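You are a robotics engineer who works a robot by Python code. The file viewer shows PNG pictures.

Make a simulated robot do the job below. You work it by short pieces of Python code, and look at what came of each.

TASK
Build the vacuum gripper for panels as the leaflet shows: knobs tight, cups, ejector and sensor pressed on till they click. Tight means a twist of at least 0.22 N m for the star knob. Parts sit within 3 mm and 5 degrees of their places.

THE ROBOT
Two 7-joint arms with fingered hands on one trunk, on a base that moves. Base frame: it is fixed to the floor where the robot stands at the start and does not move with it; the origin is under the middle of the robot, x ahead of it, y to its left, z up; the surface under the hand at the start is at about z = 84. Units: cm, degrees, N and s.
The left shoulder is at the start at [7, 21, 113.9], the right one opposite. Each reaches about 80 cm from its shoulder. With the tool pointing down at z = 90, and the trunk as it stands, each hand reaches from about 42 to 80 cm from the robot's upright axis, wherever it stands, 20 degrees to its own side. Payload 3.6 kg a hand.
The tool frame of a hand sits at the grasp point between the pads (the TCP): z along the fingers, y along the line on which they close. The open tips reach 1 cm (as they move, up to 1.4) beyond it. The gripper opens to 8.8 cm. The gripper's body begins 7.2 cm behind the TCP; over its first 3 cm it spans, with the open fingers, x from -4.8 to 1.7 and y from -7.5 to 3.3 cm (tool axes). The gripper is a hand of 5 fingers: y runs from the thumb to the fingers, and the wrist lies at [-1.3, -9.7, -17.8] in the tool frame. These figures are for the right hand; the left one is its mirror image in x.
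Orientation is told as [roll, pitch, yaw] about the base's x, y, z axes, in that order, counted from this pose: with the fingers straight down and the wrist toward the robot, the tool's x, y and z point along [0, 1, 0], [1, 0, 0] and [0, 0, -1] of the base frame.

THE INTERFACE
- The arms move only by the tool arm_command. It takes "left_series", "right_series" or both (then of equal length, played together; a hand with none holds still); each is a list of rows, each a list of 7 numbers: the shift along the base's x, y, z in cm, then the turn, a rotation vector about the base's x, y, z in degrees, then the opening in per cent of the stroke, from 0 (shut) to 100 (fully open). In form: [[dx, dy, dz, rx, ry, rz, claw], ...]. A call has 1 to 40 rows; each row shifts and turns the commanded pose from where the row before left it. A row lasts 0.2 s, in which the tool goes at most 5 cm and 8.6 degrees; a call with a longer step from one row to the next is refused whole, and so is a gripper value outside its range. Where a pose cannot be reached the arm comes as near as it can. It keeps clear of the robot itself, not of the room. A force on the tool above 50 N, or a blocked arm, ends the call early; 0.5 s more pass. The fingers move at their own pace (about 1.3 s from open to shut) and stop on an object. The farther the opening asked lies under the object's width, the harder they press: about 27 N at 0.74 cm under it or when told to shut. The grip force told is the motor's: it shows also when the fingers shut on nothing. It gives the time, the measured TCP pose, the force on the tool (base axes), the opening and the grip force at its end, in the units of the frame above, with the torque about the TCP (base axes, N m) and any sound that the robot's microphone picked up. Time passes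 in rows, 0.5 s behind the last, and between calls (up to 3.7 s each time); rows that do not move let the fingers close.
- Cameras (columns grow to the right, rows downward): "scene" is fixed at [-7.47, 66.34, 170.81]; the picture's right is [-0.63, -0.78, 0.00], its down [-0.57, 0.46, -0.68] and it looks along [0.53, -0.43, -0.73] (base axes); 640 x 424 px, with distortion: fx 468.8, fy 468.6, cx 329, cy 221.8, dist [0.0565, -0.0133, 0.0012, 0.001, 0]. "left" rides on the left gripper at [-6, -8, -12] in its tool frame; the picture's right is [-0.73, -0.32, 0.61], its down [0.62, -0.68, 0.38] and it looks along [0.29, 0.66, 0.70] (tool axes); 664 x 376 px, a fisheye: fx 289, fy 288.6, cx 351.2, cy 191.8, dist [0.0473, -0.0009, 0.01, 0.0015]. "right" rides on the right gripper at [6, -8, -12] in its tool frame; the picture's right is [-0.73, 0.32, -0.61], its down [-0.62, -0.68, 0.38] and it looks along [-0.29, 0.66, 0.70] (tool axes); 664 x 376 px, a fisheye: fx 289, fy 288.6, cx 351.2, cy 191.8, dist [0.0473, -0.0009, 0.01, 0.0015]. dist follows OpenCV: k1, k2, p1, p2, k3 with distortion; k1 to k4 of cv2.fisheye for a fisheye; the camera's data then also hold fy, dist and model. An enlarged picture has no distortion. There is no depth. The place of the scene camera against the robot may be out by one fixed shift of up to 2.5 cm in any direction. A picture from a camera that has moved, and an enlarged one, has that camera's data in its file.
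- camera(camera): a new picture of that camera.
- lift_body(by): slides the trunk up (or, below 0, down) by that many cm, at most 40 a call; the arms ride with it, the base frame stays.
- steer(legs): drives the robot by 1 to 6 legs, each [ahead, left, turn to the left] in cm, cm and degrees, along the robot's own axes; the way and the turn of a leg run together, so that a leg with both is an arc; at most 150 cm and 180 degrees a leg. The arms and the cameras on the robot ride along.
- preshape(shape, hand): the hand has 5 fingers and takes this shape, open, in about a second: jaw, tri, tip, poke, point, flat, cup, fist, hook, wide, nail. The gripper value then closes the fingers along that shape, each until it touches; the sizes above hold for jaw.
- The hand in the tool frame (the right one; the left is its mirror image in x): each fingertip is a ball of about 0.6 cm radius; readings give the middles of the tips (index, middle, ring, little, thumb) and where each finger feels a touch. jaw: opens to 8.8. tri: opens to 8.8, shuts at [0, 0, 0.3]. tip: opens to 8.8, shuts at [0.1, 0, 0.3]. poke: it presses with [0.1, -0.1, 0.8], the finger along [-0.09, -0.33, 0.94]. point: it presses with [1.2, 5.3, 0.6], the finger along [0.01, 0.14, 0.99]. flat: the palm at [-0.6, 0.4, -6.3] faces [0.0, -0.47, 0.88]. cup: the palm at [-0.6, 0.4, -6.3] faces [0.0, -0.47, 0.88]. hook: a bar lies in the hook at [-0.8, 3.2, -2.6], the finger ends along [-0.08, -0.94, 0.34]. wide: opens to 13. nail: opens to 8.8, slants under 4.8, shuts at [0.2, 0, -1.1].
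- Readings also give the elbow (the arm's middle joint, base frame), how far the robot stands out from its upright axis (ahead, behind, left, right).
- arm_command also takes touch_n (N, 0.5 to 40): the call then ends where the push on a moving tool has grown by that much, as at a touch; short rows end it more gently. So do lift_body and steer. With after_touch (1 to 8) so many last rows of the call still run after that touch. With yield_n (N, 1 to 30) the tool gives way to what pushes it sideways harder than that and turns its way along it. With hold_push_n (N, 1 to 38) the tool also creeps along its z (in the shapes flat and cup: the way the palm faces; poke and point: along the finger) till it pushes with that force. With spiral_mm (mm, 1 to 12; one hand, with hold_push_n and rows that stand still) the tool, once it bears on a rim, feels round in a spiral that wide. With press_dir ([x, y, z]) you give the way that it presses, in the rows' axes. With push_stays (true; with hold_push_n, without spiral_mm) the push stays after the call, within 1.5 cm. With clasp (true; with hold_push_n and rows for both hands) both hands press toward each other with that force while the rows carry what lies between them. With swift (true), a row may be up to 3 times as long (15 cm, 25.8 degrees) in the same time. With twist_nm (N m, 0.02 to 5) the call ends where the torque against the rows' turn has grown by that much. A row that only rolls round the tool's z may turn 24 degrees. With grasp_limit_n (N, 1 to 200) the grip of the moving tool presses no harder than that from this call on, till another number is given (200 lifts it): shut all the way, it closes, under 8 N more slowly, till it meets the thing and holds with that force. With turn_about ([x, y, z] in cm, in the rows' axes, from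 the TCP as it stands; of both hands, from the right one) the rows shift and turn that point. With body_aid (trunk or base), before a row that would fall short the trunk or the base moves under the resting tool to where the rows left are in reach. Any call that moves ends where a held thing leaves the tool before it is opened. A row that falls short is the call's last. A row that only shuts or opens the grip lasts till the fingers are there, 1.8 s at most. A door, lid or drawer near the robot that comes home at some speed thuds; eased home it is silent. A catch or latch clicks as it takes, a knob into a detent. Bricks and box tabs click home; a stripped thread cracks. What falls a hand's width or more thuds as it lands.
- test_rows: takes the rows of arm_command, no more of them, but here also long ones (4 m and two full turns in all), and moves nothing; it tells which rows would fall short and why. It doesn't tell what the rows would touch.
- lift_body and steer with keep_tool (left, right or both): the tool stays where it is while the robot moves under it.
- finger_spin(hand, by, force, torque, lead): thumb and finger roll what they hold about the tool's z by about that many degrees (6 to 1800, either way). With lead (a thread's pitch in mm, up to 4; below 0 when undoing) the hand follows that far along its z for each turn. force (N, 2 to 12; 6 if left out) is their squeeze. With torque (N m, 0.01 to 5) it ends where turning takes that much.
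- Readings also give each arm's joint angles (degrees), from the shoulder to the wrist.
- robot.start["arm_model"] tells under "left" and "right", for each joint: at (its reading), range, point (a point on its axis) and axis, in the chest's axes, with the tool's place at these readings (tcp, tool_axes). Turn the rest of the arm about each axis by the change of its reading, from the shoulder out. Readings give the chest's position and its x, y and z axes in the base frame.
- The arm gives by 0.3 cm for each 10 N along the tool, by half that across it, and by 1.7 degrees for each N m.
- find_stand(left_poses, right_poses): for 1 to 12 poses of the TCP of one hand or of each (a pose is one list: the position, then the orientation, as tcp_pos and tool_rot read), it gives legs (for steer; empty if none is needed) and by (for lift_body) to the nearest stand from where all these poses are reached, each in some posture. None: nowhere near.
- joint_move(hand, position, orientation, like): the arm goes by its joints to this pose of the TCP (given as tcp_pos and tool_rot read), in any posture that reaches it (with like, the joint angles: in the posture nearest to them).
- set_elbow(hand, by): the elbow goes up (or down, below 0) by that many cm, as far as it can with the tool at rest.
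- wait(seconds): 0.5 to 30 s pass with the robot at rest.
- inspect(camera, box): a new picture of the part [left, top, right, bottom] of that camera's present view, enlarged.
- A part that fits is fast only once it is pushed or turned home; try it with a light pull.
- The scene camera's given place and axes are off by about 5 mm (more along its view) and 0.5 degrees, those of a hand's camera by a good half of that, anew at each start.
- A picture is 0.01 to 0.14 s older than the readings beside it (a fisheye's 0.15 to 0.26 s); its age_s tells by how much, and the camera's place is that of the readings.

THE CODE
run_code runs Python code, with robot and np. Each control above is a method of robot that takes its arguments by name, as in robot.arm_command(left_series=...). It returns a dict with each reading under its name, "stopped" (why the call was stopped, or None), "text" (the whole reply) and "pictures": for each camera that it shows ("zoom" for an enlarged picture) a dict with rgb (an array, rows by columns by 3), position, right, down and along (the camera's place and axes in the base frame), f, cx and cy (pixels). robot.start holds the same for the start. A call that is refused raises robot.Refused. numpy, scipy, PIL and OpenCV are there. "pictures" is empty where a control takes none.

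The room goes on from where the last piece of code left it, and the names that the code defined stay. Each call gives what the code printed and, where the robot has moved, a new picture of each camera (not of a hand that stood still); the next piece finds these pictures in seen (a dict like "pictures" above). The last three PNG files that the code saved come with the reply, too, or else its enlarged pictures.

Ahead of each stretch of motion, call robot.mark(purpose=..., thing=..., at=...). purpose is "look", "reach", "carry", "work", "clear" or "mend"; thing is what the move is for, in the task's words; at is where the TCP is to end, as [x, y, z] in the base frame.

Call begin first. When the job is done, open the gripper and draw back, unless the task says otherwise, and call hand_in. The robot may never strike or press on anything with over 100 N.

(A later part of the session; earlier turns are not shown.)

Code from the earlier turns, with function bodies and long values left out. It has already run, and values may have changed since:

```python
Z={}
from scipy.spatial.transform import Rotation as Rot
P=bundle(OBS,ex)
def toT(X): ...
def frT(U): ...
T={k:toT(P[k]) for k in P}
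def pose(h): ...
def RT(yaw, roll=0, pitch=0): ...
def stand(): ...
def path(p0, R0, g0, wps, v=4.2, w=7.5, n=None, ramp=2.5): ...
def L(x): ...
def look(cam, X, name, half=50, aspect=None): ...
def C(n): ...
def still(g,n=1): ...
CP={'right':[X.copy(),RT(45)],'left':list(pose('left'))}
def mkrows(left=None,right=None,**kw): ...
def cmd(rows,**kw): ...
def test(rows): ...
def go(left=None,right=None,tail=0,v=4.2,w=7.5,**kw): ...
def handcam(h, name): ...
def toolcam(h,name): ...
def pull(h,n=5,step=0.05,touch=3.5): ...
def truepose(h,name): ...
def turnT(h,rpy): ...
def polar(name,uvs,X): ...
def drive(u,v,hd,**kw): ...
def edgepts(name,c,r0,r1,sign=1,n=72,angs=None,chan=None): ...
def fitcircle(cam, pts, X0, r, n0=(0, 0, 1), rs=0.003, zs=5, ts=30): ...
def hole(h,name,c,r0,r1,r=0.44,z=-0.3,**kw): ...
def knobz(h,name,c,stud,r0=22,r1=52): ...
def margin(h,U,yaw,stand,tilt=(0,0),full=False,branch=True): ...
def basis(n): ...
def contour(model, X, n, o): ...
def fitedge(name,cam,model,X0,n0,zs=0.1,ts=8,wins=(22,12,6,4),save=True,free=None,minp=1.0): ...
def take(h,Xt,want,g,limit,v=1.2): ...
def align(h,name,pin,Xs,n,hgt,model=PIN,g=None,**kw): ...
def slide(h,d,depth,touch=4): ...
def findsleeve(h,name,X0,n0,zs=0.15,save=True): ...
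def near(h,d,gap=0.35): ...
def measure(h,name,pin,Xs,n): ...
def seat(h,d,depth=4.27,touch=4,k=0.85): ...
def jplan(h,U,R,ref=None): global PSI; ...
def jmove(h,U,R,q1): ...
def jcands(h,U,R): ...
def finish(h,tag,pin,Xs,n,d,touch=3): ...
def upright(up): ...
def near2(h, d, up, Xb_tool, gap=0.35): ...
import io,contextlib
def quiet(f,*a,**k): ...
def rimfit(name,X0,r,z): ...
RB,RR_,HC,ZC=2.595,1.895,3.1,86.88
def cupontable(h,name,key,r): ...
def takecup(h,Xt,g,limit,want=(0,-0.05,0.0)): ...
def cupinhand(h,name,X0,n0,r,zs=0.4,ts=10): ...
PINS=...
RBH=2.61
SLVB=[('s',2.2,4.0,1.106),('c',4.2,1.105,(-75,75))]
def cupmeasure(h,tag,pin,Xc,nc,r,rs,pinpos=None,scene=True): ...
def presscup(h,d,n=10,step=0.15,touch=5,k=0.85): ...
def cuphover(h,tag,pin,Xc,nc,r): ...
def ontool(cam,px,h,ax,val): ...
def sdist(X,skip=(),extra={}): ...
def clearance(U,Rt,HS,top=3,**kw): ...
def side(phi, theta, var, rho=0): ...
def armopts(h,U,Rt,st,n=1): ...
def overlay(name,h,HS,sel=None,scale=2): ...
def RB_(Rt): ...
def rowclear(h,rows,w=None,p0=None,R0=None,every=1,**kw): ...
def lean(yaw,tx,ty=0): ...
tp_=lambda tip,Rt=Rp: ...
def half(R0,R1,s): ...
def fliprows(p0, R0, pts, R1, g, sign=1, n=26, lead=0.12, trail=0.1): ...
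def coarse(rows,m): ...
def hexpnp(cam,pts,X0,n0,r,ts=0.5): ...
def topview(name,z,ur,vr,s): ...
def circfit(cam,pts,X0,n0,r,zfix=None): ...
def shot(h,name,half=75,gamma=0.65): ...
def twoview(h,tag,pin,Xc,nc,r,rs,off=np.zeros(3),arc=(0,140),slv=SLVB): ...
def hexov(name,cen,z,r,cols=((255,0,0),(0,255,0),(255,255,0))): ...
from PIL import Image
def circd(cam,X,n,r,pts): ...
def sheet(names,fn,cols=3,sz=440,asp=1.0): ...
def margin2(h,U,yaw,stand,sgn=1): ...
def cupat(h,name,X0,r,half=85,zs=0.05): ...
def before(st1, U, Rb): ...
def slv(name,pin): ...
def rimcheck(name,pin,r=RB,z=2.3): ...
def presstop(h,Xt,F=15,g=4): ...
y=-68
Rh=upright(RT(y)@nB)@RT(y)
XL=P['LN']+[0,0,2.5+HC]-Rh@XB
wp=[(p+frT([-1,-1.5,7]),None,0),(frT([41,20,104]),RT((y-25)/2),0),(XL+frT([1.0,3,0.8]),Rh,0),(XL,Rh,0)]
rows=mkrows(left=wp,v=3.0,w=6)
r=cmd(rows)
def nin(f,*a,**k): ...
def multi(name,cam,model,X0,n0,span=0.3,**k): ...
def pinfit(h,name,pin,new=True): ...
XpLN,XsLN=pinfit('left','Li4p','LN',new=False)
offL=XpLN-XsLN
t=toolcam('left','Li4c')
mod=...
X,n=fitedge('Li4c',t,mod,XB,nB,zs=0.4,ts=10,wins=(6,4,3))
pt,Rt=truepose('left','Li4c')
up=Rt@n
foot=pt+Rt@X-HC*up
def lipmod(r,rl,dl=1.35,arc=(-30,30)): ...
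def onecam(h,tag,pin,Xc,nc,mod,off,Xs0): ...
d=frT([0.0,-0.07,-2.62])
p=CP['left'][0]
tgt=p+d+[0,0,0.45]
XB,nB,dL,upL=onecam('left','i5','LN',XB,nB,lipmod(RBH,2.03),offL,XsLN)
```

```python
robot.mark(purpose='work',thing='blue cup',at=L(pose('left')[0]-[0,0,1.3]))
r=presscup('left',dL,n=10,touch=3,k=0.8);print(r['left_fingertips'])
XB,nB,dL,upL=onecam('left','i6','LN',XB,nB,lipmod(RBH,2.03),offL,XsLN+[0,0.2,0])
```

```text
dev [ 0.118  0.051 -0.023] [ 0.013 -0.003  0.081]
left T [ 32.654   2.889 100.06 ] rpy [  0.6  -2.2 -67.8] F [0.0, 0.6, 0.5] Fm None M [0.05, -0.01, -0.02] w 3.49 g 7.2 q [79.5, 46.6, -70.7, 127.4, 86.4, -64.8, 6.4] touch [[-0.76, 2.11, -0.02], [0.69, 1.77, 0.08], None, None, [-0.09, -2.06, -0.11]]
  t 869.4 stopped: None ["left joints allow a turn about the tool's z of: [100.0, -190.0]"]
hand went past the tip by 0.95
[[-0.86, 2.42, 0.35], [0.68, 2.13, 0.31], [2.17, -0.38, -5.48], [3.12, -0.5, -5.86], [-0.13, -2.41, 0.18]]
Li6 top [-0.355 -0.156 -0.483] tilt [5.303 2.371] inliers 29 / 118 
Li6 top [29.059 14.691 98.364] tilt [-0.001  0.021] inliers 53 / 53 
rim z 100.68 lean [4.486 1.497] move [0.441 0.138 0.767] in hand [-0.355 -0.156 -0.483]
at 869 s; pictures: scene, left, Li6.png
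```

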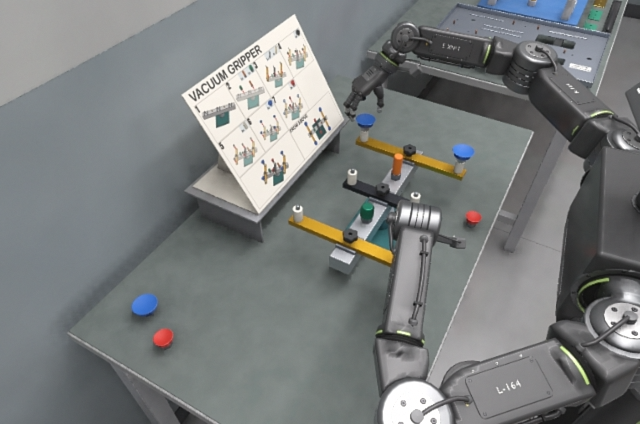

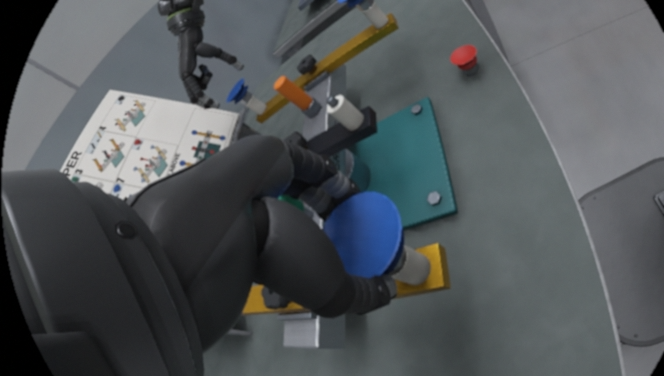

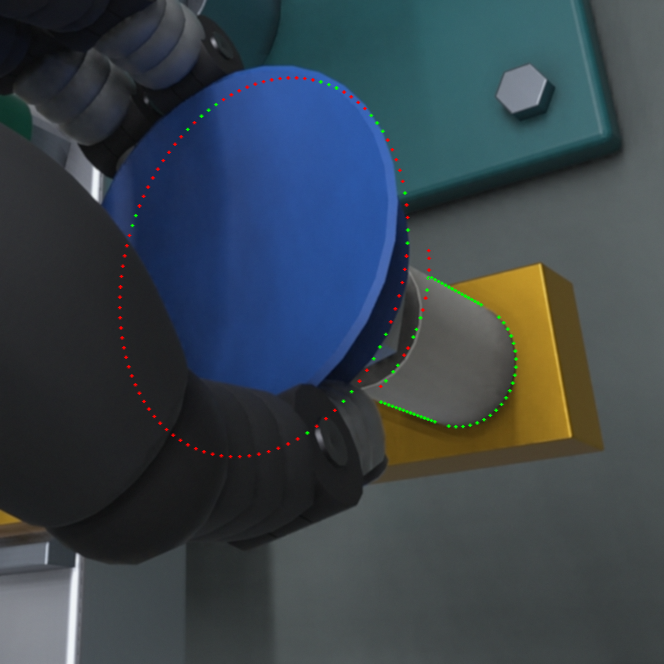

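```python
X,n=cupinhand('left','Li6',XB+[0.1,0,-0.3],np.array([0,0.04,-1.]),RBH);pt,Rt=truepose('left','Li6');print('rim',toT(pt+Rt@X),np.degrees(toT(Rt@n))[:2])
p,R=CP['left'];Rn=RT(-68);tg=p+R@X;tg[2]=103.0
rows={'left_series':[[0,0,0,0,0,0,g] for g in (42,50,62,76)]}
rows['left_series']+=path(p,R,76,[(p*0.7+tg*0.3+[0,0,0.8],None,76),(tg,Rn,76)],v=1.5)+still(76,1)
assert test(rows)
robot.mark(purpose='work',thing='blue cup',at=L(tg))
r=cmd(rows)
XtB=cupat('left','Li7',frT([32.3,2.8,100.85]),RBH,zs=0.2)
```

```text
Li6 top [-0.369 -0.02  -0.958] tilt [-2.547  3.613] inliers 59 / 102 
cup foot in tool [-0.231 -0.216  2.135]
rim [ 32.234   2.661 101.157] [-2.308 -2.63 ]
test: 10 ['every row is in reach']
dev [-0.173  0.081 -0.11 ] [-0.213 -0.067  0.1  ]
left T [ 32.021   2.842 102.89 ] rpy [ -0.1  -0.2 -67.9] F [0.3, 0.3, 0.1] Fm None M [-0.01, 0.02, 0.0] w 6.77 g 0.2 q [83.5, 44.8, -68.6, 126.0, 91.5, -69.3, 7.5] touch None
  t 873.9 stopped: None ["left joints allow a turn about the tool's z of: [90.0, -170.0]"]
Li7 top [ 28.832  14.665 100.872] tilt [-0.645  0.277] inliers 79 / 102 
rim [ 32.221   2.852 100.872] lean [-0.495  0.498] in tool [ 0.188 -0.107  2.204]
at 874 s; pictures: scene, left, Li6.png, Li7.png
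```

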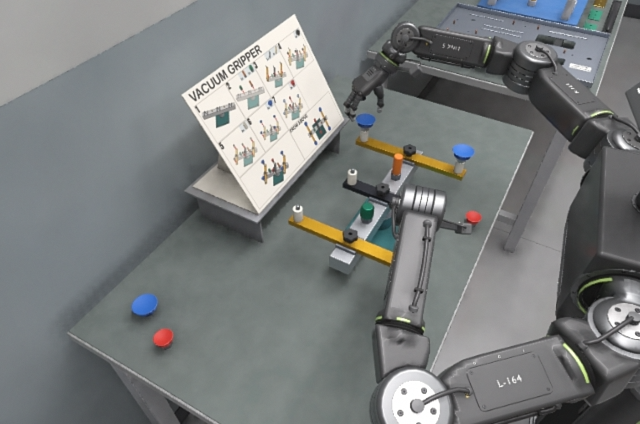

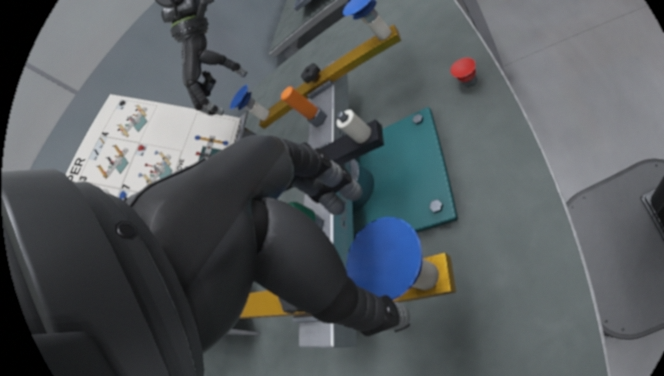

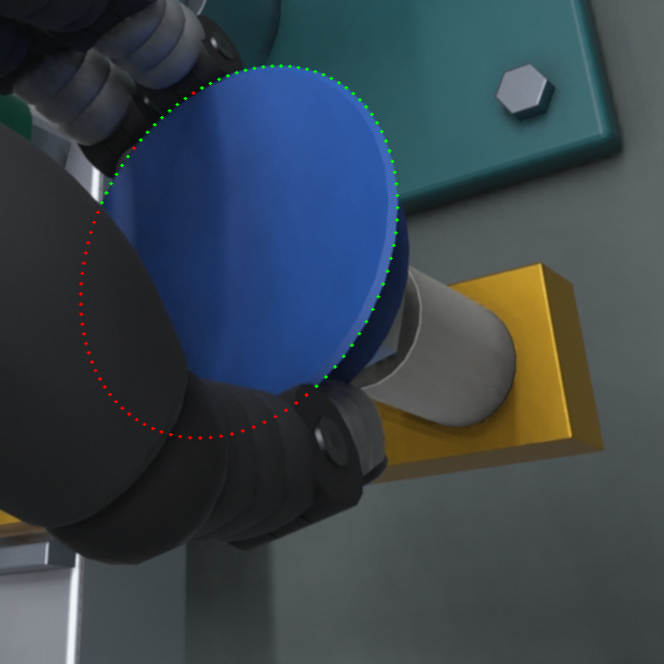

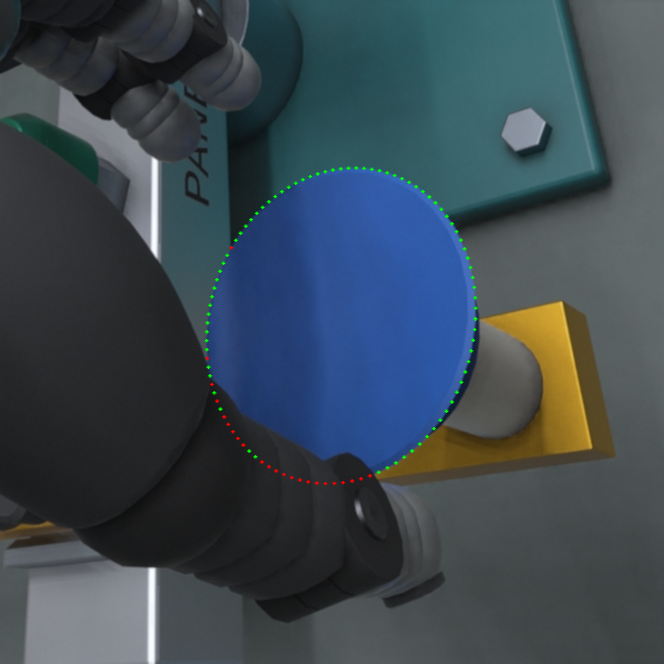

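```python
robot.mark(purpose='work',thing='blue cup',at=L(P['LN']+[0,0,3.4]))
r=presstop('left',XtB,F=14)
shot('left','Li8',90)
```

```text
dev [ 0.091 -0.114 -0.052] [-0.019 -0.053  0.075]
left T [ 32.375   2.839 102.92 ] rpy [  0.   -0.1 -67.9] F [-0.1, 0.5, 0.2] Fm None M [-0.01, 0.0, 0.0] w 0.33 g 0.1 q [83.4, 44.9, -68.5, 125.5, 91.7, -69.4, 6.8] touch None
  t 876.6 stopped: None ["left joints allow a turn about the tool's z of: [90.0, -170.0]"]
[[-0.82, 0.69, 0.27], [0.67, 0.83, 0.34], [2.14, -0.64, -4.77], [3.06, -0.71, -5.25], [0.08, -0.83, 0.28]]
resync [ 0.007 -0.05   1.201] [-0.014 -0.04   0.056]
left T [ 32.314   2.875 101.96 ] rpy [  0.   -0.1 -67.9] F [1.0, -0.4, -0.3] Fm None M [0.02, 0.03, -0.02] w 0.5 g 0.1 q [84.2, 45.5, -70.7, 126.0, 91.3, -67.7, 6.9] touch None
  t 878.7 stopped: stopped in row 8 (left hand): the force on the tool changed by as much as was asked; the commanded pose now lies on the row's line, as far along as the tool got ["left joints allow a turn about the tool's z of: [90.0, -170.0]", 'heard: snap', "stopped in row 8 (left hand): the force on the tool changed by as much as was asked; the commanded pose now lies on the row's line, as far along as the tool got"]
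[[-0.82, 0.69, 0.27], [0.67, 0.83, 0.34], [2.14, -0.64, -4.77], [3.12, -0.7, -5.1], [0.04, -0.84, 0.2]]
resync [ 0.15 -0.19 -0.15] [-0.216 -0.208 -0.   ]
left T [ 32.464   2.685 101.81 ] rpy [  0.   -0.4 -67.9] F [1.0, -1.6, 13.3] Fm [0.23, -0.5, 11.75] M [-0.05, 0.03, -0.01] w 0.34 g 0.0 q [83.7, 45.5, -70.7, 125.7, 90.9, -67.3, 6.5] touch [[-0.49, 0.69, 0.88], [1.07, 0.51, 0.94], None, None, [-0.22, -0.67, 0.91]]
  t 880.6 stopped: None ["left joints allow a turn about the tool's z of: [90.0, -170.0]"]
[[-0.76, 0.51, 0.37], [0.66, 0.67, 0.26], [2.14, -0.64, -4.77], [3.09, -0.64, -5.25], [-0.01, -0.54, 0.08]] []
at 881 s; pictures: scene, left, Li8.png
```

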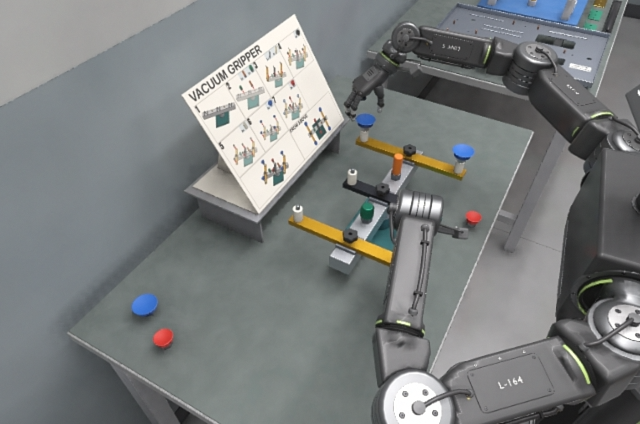

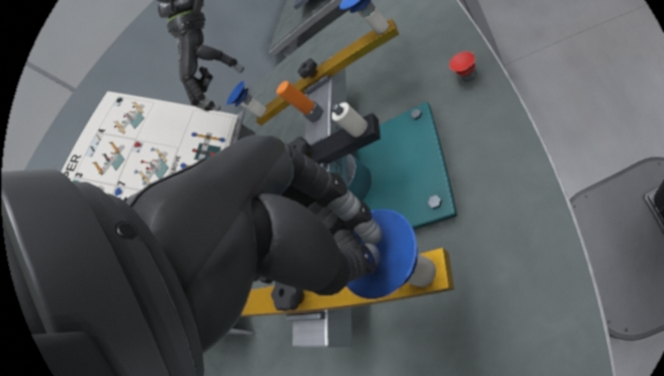

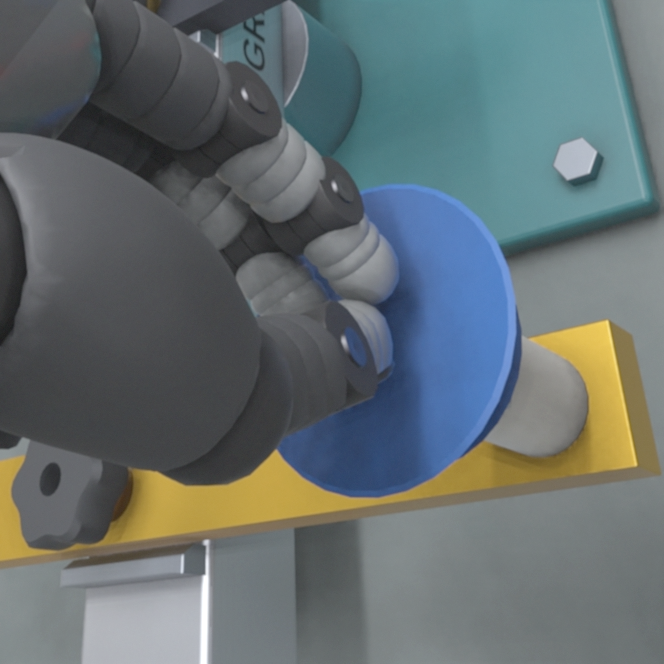

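```python
p,R=CP['left']
robot.mark(purpose='work',thing='blue cup',at=L(P['LN']+[0,0,2.2]))
r=cmd({'left_series':[[0,0,0.6,0,0,0,4],[0,0,0.4,0,0,0,20],[0,0,0.2,0,0,0,50]]+still(74,1)})
XtB=cupat('left','Li9',frT([32.3,2.8,100.7]),RBH,zs=0.1)
XtD=cupat('right','Rh9',frT([58.7,-31.3,100.65]),RBH,zs=0.1)
p,R=CP['right']
for y in (65,75,85):
    XR=P['LF']+[0,0,2.5+HC-0.3]
    wp=[(p+[0,0,2.5],None,0),(frT([57,-14,106.5]),RT((52+y)/2),0),(XR+frT([0,-3,0.8]),RT(y),0),(XR,RT(y),0)]
    rows=mkrows(right=wp,v=3.0,w=6);rows['right_series']+=[L([*frT([1.0,0,0]),0,0,0,0])]+[[0,0,-1,0,0,0,0]]*4
    print(y,margin2('right',[58.74,2.7,101],y,stand()),end=' ');test(rows)
```

```text
resync [-0.018  0.223 -0.54 ] [ 0.221  0.491 -0.001]
left T [ 32.446   2.908 102.47 ] rpy [ -0.2   0.1 -67.9] F [0.6, 0.8, -0.1] Fm None M [-0.02, 0.0, -0.02] w 6.65 g 0.0 q [84.7, 45.0, -70.2, 125.3, 92.1, -68.5, 6.8] touch None
  t 882.2 stopped: None ["left joints allow a turn about the tool's z of: [90.0, -170.0]"]
Li9 top [ 28.891  14.644 100.679] tilt [-0.506  0.137] inliers 81 / 102 
rim [ 32.268   2.811 100.679] lean [-0.418  0.316] in tool [-0.073 -0.05   1.836]
Rh9 top [ 66.102  -7.155 100.587] tilt [-0.032 -0.392] inliers 91 / 102 
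rim [ 58.663 -31.294 100.587] lean [-0.176 -0.352] in tool [ 0.215 -0.053  2.083]
65 (np.float64(24.1), array([ 106.,    7., -117.,   48.,  -43.,   50.,  148.])) test: 20 ['every row is in reach']
75 (np.float64(15.9), array([ 106.,    3., -124.,   38.,  -26.,   57.,  129.])) test: 20 ['every row is in reach']
85 (np.float64(-6.4), array([ 92., -19.,  71.,  16., 144.,  87., 107.])) test: 20 ['right hand would fall short: row 16 (row 16: the arm is stretched; short by 1.1 cm and 0.0 degrees; no clear posture reaches the last pose from here; it does with the base 10.0 cm ahead and 0.0 to the left; it does with the tool turned by [26.0, -14.0, 0.0] degrees about the base axes; with body_aid the robot looks for a place from which the rows are in reach)']
at 882 s; pictures: scene, left, Li9.png, Rh9.png
```

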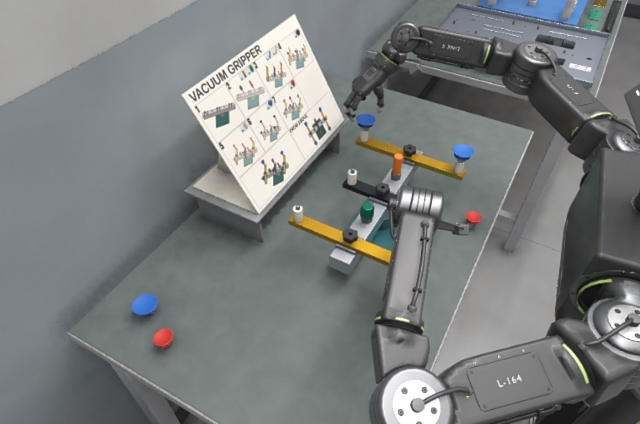

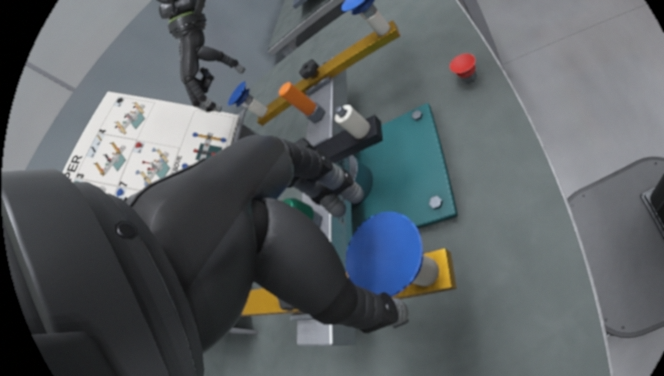

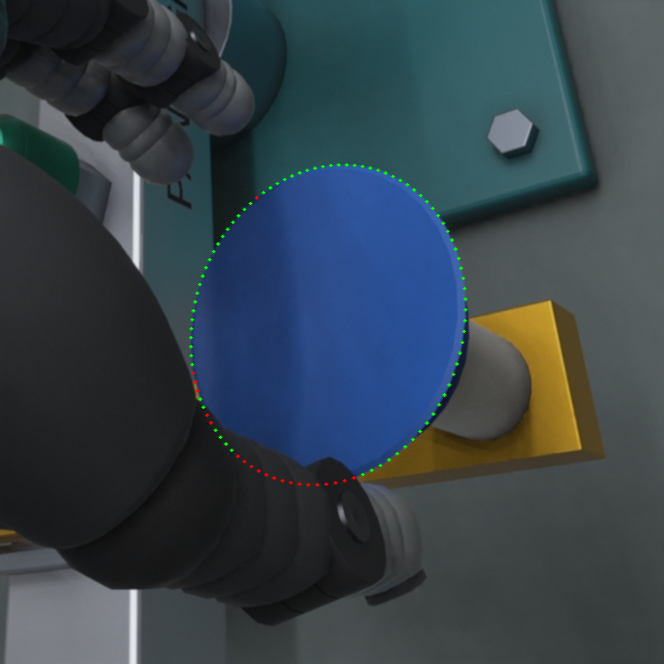

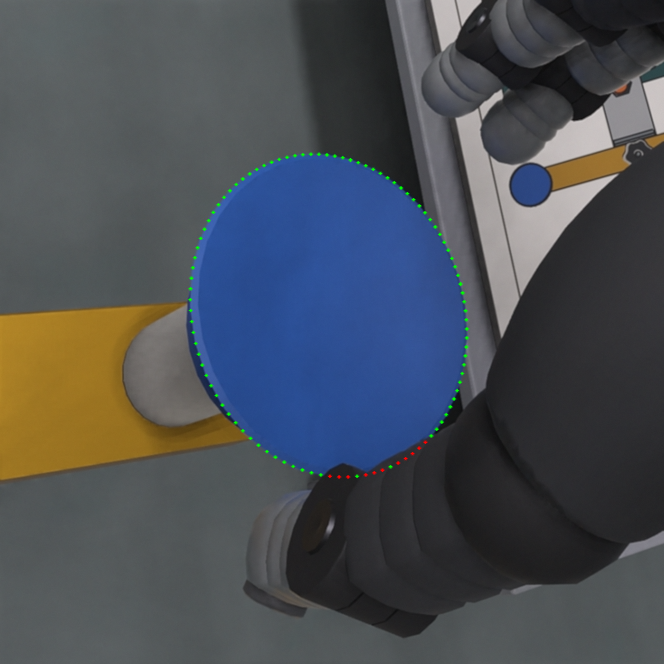

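```python
wp={}
for h,Xt in (('left',XtB),('right',XtD)):
    p,R=CP[h];d=R@(Xt-[0,-0.12,-0.1]);print(toT(d));wp[h]=[(p+d*[1,1,0.45],None,74),(p+d,None,72)]
rows=mkrows(**wp,v=1.2)
for k in rows: rows[k]+=still(72,1)+still(0,1)
assert test(rows)
r=cmd(rows,grasp_limit_n=7);print(r['left_fingertips'],r['right_fingertips'])
r=pull('left',n=8,step=0.06,touch=4)
shot('left','Lia',85);shot('right','Rha',85)
XD,nD=cupinhand('right','Rha',np.array([0,-0.2,-0.3]),np.array([0,-0.03,-1.]),RBH)
```

```text
[-0.049 -0.092 -1.936]
[-0.125  0.183 -2.183]
test: 7 ['every row is in reach']
dev [ 0.077 -0.027 -0.114] [-0.072 -0.069 -0.   ]
dev [ 0.131 -0.035 -0.177] [0. 0. 0.]
left T [ 32.474   2.789 100.42 ] rpy [ -0.2   0.  -67.9] F [0.2, -0.5, 0.0] Fm [0.44, -0.26, 0.19] M [-0.04, -0.06, -0.01] w 3.9 g 7.0 q [82.2, 45.4, -71.6, 126.2, 89.1, -66.8, 6.7] touch [[-0.61, 2.15, 0.06], [0.65, 2.1, 0.2], None, None, [-0.03, -2.66, -0.42]]
right T [ 58.857 -31.129 100.37 ] rpy [-0.1  0.  52. ] F [0.5, -0.2, -0.3] Fm [-0.03, 0.07, 0.1] M [-0.03, 0.04, 0.01] w 3.95 g 7.3 q [97.6, 53.5, -93.6, 66.4, -65.5, 63.4, 142.4] touch [[0.61, 2.44, -0.17], [-0.63, 2.16, 0.07], None, None, [-0.02, -2.51, -0.47]]
  t 885.7 stopped: None ["left joints allow a turn about the tool's z of: [90.0, -170.0]", "right joints allow a turn about the tool's z of: [20.0, -20.0]"]
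[[-0.85, 2.57, 0.41], [0.71, 2.41, 0.34], [2.11, -0.63, -5.08], [2.95, -0.66, -5.61], [0.02, -2.9, 0.28]] [[0.7, 2.5, 0.35], [-0.7, 2.5, 0.26], [-2.13, -0.59, -5.19], [-3.05, -0.69, -5.61], [0.03, -2.69, 0.19]]
resync [ 0.067 -0.024 -0.566] [0.018 0.017 0.   ]
left T [ 32.483   2.785 100.42 ] rpy [ -0.2   0.1 -67.9] F [0.3, -0.4, 0.9] Fm None M [-0.02, -0.03, -0.05] w 3.95 g 6.9 q [82.2, 45.4, -71.6, 126.3, 89.0, -66.8, 6.8] touch [[-0.59, 2.2, -0.05], [0.64, 2.08, 0.24], None, None, [0.02, -2.6, -0.39]]
  t 887.2 stopped: stopped in row 5 (left hand): the force on the tool changed by as much as was asked; the commanded pose now lies on the row's line, as far along as the tool got ["left joints allow a turn about the tool's z of: [90.0, -170.0]", "stopped in row 5 (left hand): the force on the tool changed by as much as was asked; the commanded pose now lies on the row's line, as far along as the tool got"]
rose 0.0
Rha top [ 0.06  -0.117 -0.423] tilt [-2.072  3.484] inliers 59 / 102 
cup foot in tool [ 0.172 -0.305  2.671]
at 887 s; pictures: scene, right, left, Lia.png, Rha.png
```

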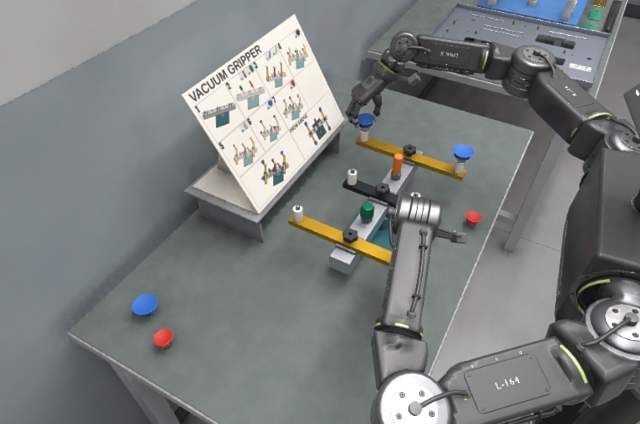

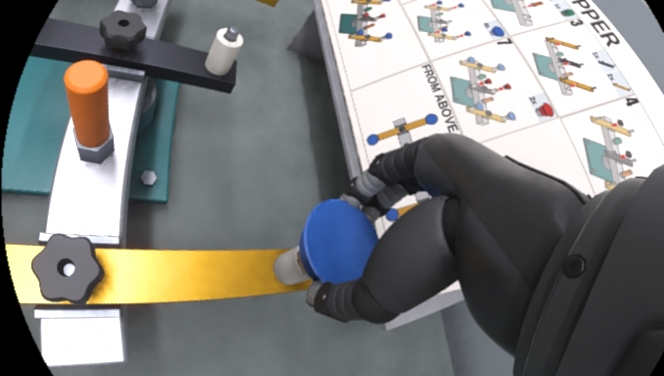

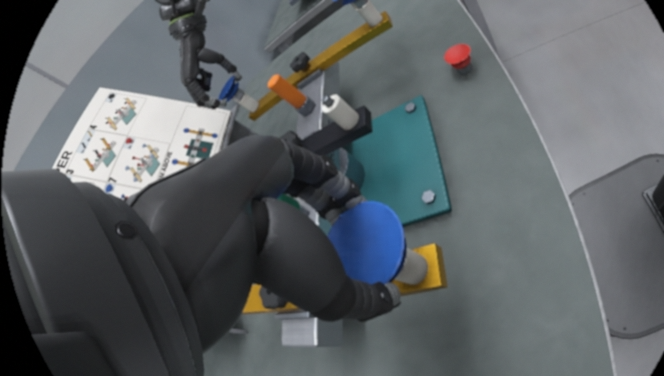

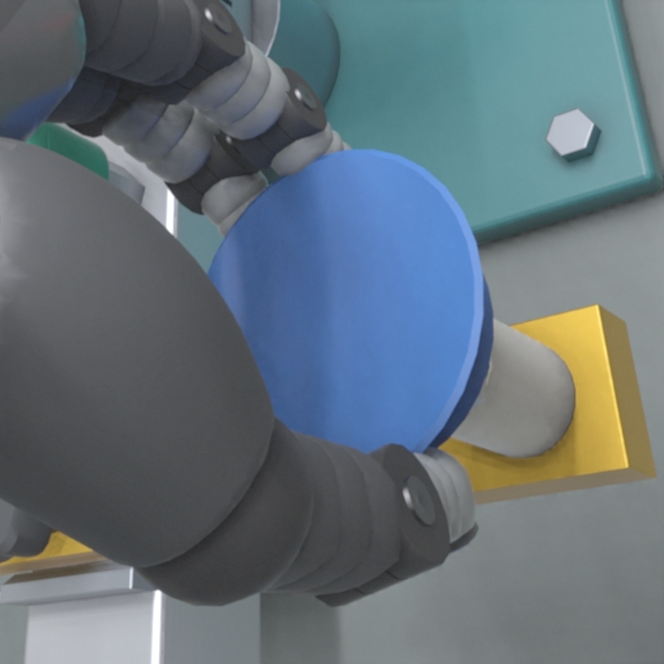

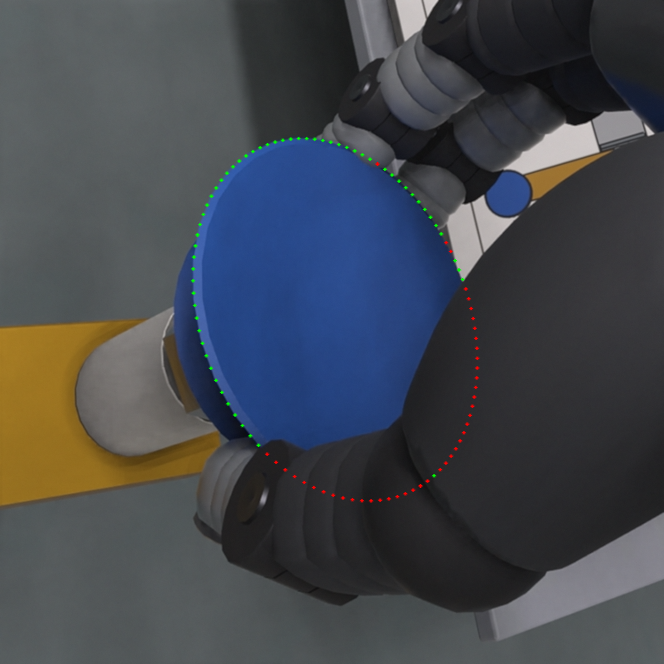

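```python
pL,RL=CP['left']
robot.mark(purpose='clear',thing='blue cup',at=L(frT([48,36,103])))
rows={'left_series':still(60,1)+still(78,1)+path(pL,RL,78,[(pL+[0,0,3.2],None,78),(pL+frT([2,6,5]),RT(-60),80),(frT([48,36,103]),RT(-20),84)],v=4.0)}
assert test(rows);r=cmd(rows)
robot.mark(purpose='work',thing='blue cup',at=L(CP['right'][0]+[0,0,1.6]))
r=cmd({'right_series':[[0,0,0.08,0,0,0,0]]*4+[[0,0,0.26,0,0,0,0]]*5+still(0,2)},touch_n=4);print(r['right_fingertips'])
shot('right','Rhb',85)
XD,nD=cupinhand('right','Rhb',XD,nD,RBH)
look('scene',P['LN']+[0,0,0.6],'Sia',30);rimcheck('Sia','LN')
```

```text
test: 15 ['every row is in reach']
dev [0.003 0.057 0.23 ] [ 0.109 -0.297 -0.4  ]
left T [ 48.003  36.057 103.23 ] rpy [  0.1  -0.3 -20.4] F [-1.2, 0.5, 0.0] Fm None M [-0.01, 0.02, -0.02] w 7.46 g 0.1 q [85.2, 64.2, -69.9, 84.7, 90.6, -68.3, -7.0] touch None
  t 892.9 stopped: None ["left joints allow a turn about the tool's z of: [40.0, -100.0]"]
dev [-0.062  0.114 -0.053] [-0.028 -0.096 -0.   ]
right T [ 58.697 -30.99  102.07 ] rpy [-0.2  0.  52. ] F [0.9, -0.5, -1.0] Fm [0.16, -0.33, -0.22] M [0.0, 0.01, 0.01] w 3.95 g 6.8 q [99.1, 53.3, -93.7, 66.0, -65.3, 64.8, 142.8] touch [[0.59, 2.28, -0.1], [-0.69, 2.08, 0.1], None, None, [-0.08, -2.49, -0.4]]
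  t 895.2 stopped: None ["right joints allow a turn about the tool's z of: [20.0, -20.0]"]
[[0.67, 2.46, 0.28], [-0.7, 2.5, 0.26], [-2.17, -0.36, -5.49], [-3.1, -0.45, -5.95], [-0.13, -2.73, 0.2]]
Rhb top [ 0.009 -0.147 -0.469] tilt [-0.844  3.61 ] inliers 61 / 102 
cup foot in tool [ 0.055 -0.342  2.626]
LN rim-sleeve at the clicked height [-0.04   0.079  2.3  ] lean [ 0.076 -0.083]
at 895 s; pictures: scene, right, left, Rhb.png, Sia.png
```

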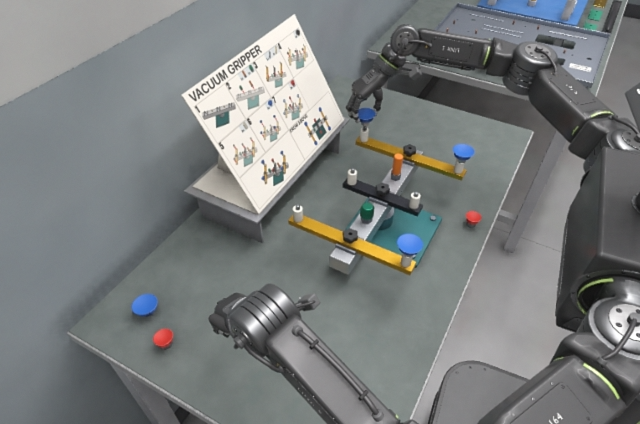

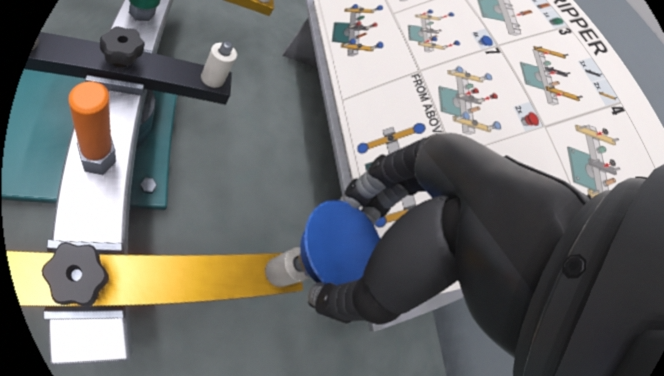

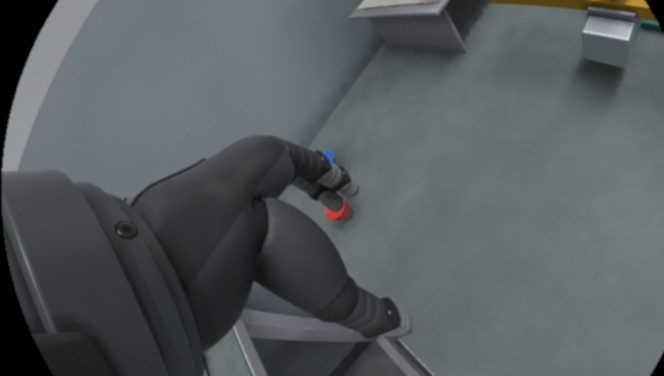

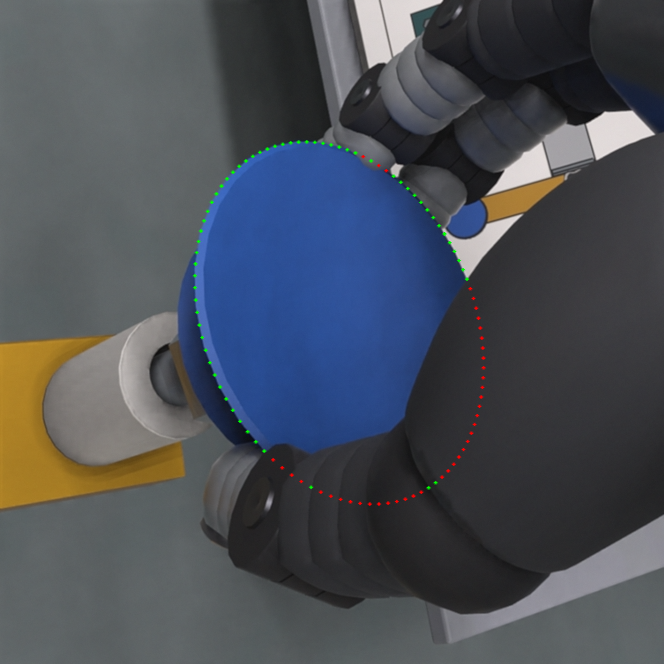

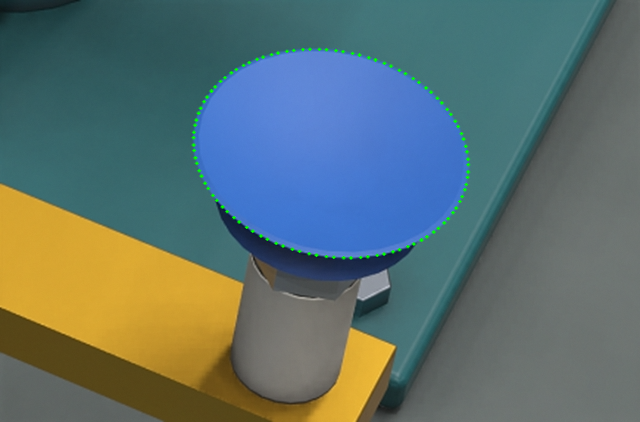

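```python
p,R=CP['right'];y=66
Rh=upright(RT(y)@nD)@RT(y);XR=P['LF']+[0,0,2.5+HC]-Rh@XD
Rm=Rot.from_rotvec(0.6*Rot.from_matrix(Rh@R.T).as_rotvec()).as_matrix()@R
wp=[(p+frT([-0.5,0.3,7]),None,0),(frT([55,-14,113]),Rm,0),(XR+frT([-0.6,-0.6,5]),Rh,0),(XR,Rh,0)]
rows=mkrows(right=wp,v=3.0,w=6);ex={'right_series':rows['right_series']+[L([*frT([0.8,0,0]),0,0,0,0])]+[[0,0,-1,0,0,0,0]]*4};assert test(ex)
print(rowclear('right',rows,w=4.2,every=4));rows['right_series']+=still(0,1)
robot.mark(purpose='carry',thing='blue cup',at=L(XR))
r=cmd(rows);print(toT(r['right_elbow']),r['right_fingertips'])
XD,nD,dR,upR,XpLF,offR=cuphover('right','j1','LF',XD,nD,RBH)
```

```text
test: 24 ['every row is in reach']
0 [ 58.7 -31.1 102.7] [(2.07, 'shelf', 'little'), (3.63, 'RF', 'thumb')]
4 [ 57.1 -27.8 111.1] [(3.73, 'shelf', 'little'), (11.94, 'RF', 'thumb')]
8 [ 55.  -16.6 112.9] [(5.92, 'shelf', 'little'), (13.84, 'MF', 'index')]
12 [ 56.4  -5.3 112. ] [(4.61, 'shelf', 'little'), (13.63, 'LF', 'index')]
16 [ 58.6   2.8 105.8] [(2.47, 'shelf', 'little'), (6.51, 'LF', 'thumb')]
18 [ 58.8   2.9 103.5] [(2.23, 'shelf', 'little'), (4.26, 'LF', 'thumb')]
2.07
dev [-0.127 -0.091  0.092] [-0.215 -0.046 -0.03 ]
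right T [ 58.698   2.766 103.62 ] rpy [-0.9 -3.4 66. ] F [-1.0, 1.2, -0.6] Fm None M [0.0, -0.03, 0.02] w 3.91 g 6.6 q [100.0, 13.5, -94.7, 53.7, -66.3, 55.6, 155.8] touch [[0.64, 2.29, -0.26], [-0.69, 2.11, 0.16], None, None, [0.06, -2.44, -0.35]]
  t 900.1 stopped: None ["right joints allow a turn about the tool's z of: [10.0, -20.0]"]
[ 32.659 -26.752 118.32 ] [[0.71, 2.48, 0.42], [-0.7, 2.5, 0.26], [-2.17, -0.36, -5.49], [-3.1, -0.45, -5.95], [-0.03, -2.73, 0.22]]
Rj1p top [53.353 24.637 98.386] tilt [-0.012 -0.168] inliers 100 / 103 
Rj1p top [53.363 24.582 98.382] tilt [0.022 0.001] inliers 88 / 103 
sleeve [58.692  2.96  98.386] pin [58.681  2.904 98.382] known [58.739  2.703 98.386]
Rj1c top [ 0.018 -0.119 -0.482] tilt [-1.318  3.532] inliers 59 / 102 
cup foot in tool [ 0.089 -0.31   2.612]
foot [ 58.684   2.737 100.971] lean [ 0.409 -0.071] move [-0.003  0.167 -2.589]
at 900 s; pictures: scene, right, Rj1p.png, Rj1c.png
```

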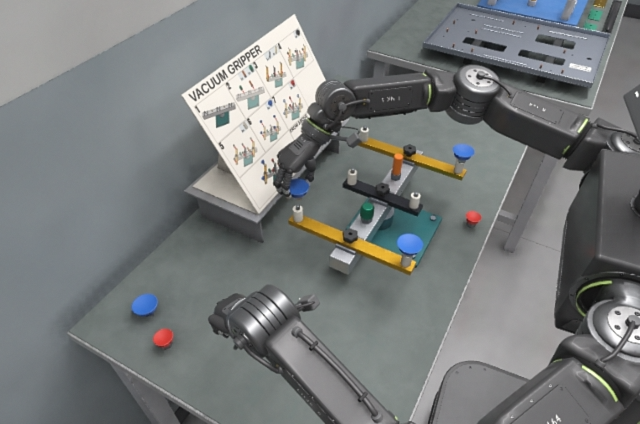

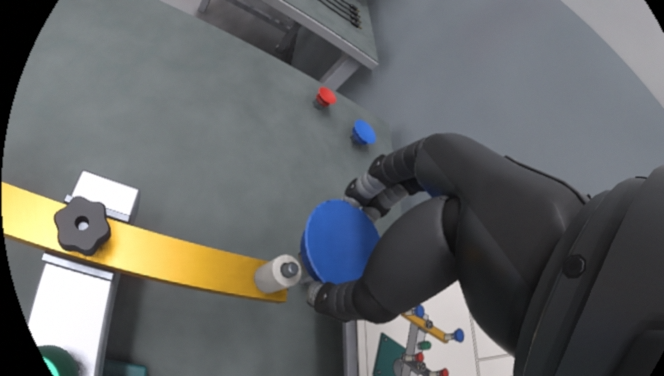

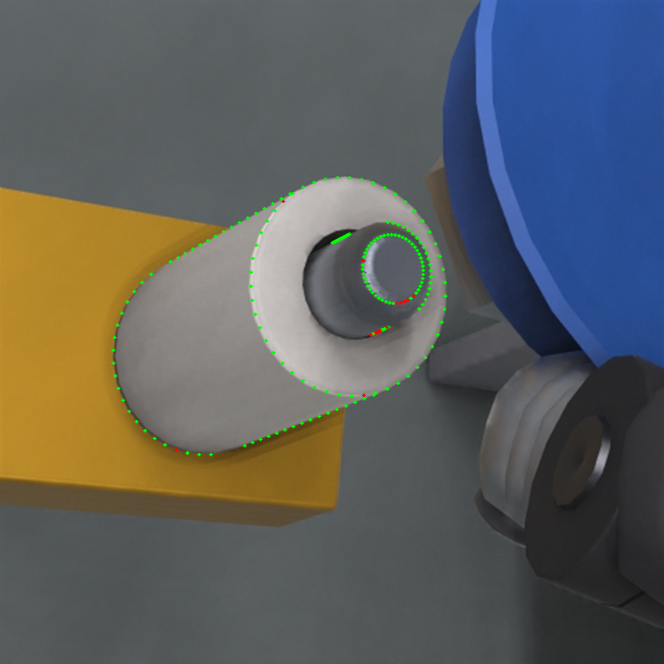

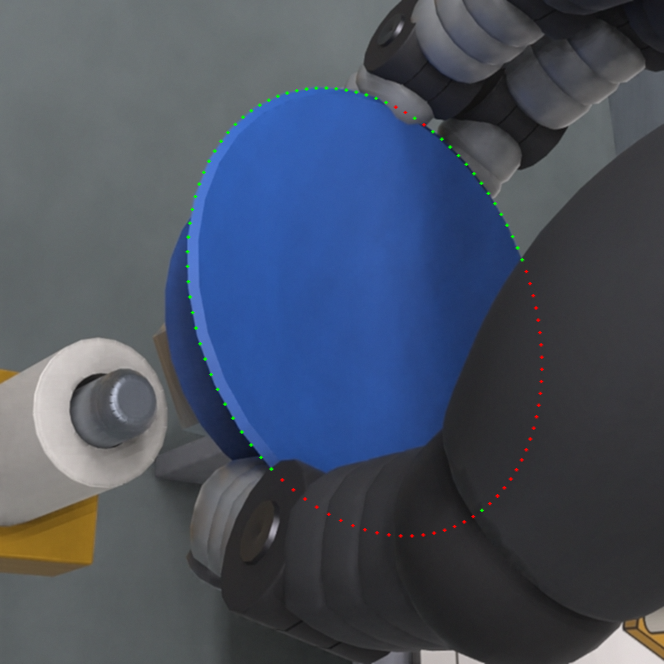

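```python
p=CP['right'][0];tgt=p+dR*[0.7,0.7,1]+[0,0,0.45]
go(right=[(p+(tgt-p)*[1,1,.55],None,None),(tgt,None,None)],v=0.8,tail=1)
XD,nD,dR,upR=twoview('right','j2','LF',XD,nD,RBH,RB,offR,arc=(0,170))
_=onecam('right','j2b','LF',XD,nD,lipmod(RBH,2.03),offR,XpLF)
```

```text
test: 7 ['every row is in reach']
dev [ 0.057 -0.16  -0.072] [-0.165 -0.134 -0.129]
right T [ 58.848   2.792 101.34 ] rpy [-1.  -3.4 65.9] F [-0.2, -0.3, -0.5] Fm None M [-0.01, 0.02, -0.03] w 3.9 g 7.1 q [97.9, 13.6, -95.3, 54.3, -67.1, 53.5, 155.5] touch [[0.59, 2.31, -0.27], [-0.62, 2.14, 0.1], None, None, [-0.03, -2.44, -0.39]]
  t 901.8 stopped: None ["right joints allow a turn about the tool's z of: [10.0, -20.0]"]
Sj2 top [ 53.588  24.527 101.769] tilt [ 0.131 -0.501] inliers 45 / 48 
hand [-0.015  0.065  3.384] scene [ 0.059 -0.089  3.384] dz 0.1 left over 0.1
Rj2 top [ 53.374  24.365 101.871] tilt [0.492 0.518] inliers 59 / 102 
rim z 101.87 lean [0.65  0.297] move [ 0.063 -0.042 -0.387] in hand [ 0.043 -0.174 -0.561]
Rj2b top [ 0.036 -0.139 -0.504] tilt [-1.529  3.696] inliers 76 / 118 
Rj2b top [53.301 24.63  98.377] tilt [ 0.022 -0.014] inliers 52 / 53 
rim z 101.82 lean [ 0.717 -0.018] move [ 0.034  0.185 -0.342] in hand [ 0.036 -0.139 -0.504]
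at 902 s; pictures: scene, right, Sj2.png, Rj2.png, Rj2b.png
```

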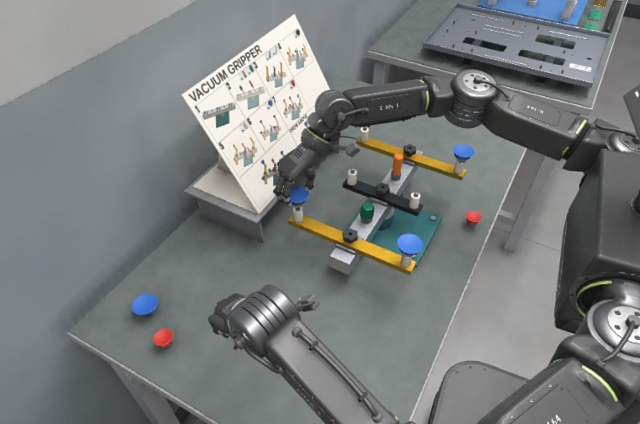

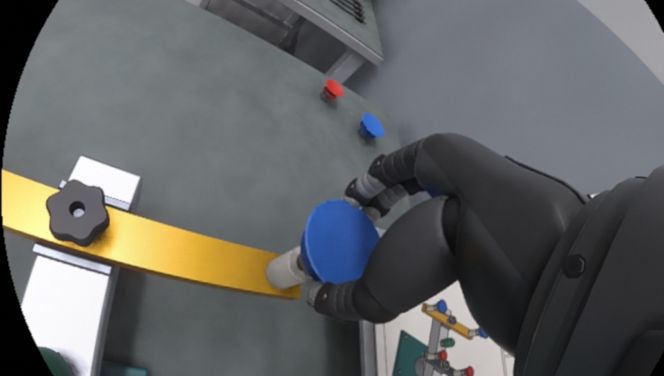

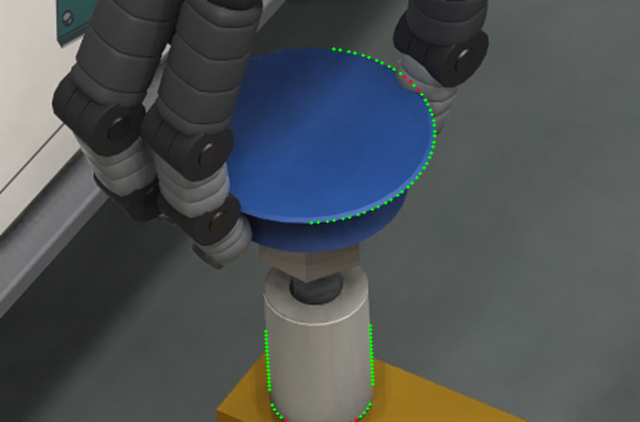

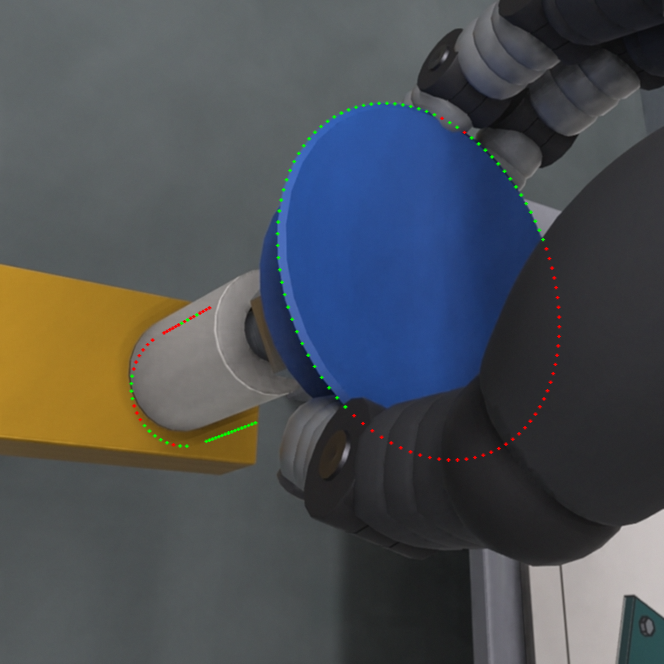

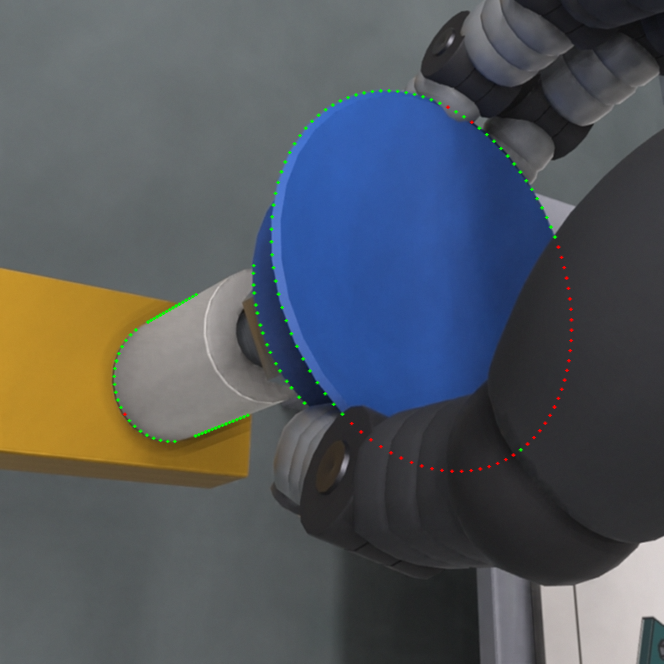

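```python
robot.mark(purpose='work',thing='blue cup',at=L(pose('right')[0]-[0,0,1.15]))
r=presscup('right',frT([-0.05,0.13,-0.25]),n=8,touch=3,k=0.9);print(r['right_fingertips'])
XD2,nD2=cupinhand('right',(shot('right','Rj3',85),'Rj3')[1],XD+[0,0,-0.1],nD,RBH)
look('scene',P['LF']+[0,0,0.3],'Sj3',22);Image.fromarray(np.clip((Z['Sj3']['rgb']/255.)**0.7*280,0,255).astype(np.uint8)).save('Sj3.png')
```

```text
dev [ 0.078  0.049 -0.054] [-0.223 -0.097 -0.096]
right T [ 58.834   3.078 100.14 ] rpy [-1.  -3.3 65.9] F [0.0, 0.0, 0.1] Fm None M [-0.01, 0.02, -0.04] w 2.41 g 4.5 q [96.9, 13.6, -95.7, 54.8, -67.6, 52.2, 155.7] touch [[0.59, 1.09, 0.39], [-0.77, 1.87, -0.45], None, None, [0.06, -1.22, 0.11]]
  t 904.5 stopped: None ["right joints allow a turn about the tool's z of: [10.0, -20.0]"]
hand went past the tip by 0.95
[[0.68, 1.48, 0.25], [-0.67, 1.64, 0.25], [-2.1, -0.42, -5.35], [-3.1, -0.55, -5.78], [-0.02, -1.61, 0.11]]
Rj3 top [-0.164 -0.549 -0.825] tilt [-0.143  4.375] inliers 30 / 102 
cup foot in tool [-0.156 -0.786  2.268]
at 904 s; pictures: scene, right, Rj3.png, Sj3.png
```

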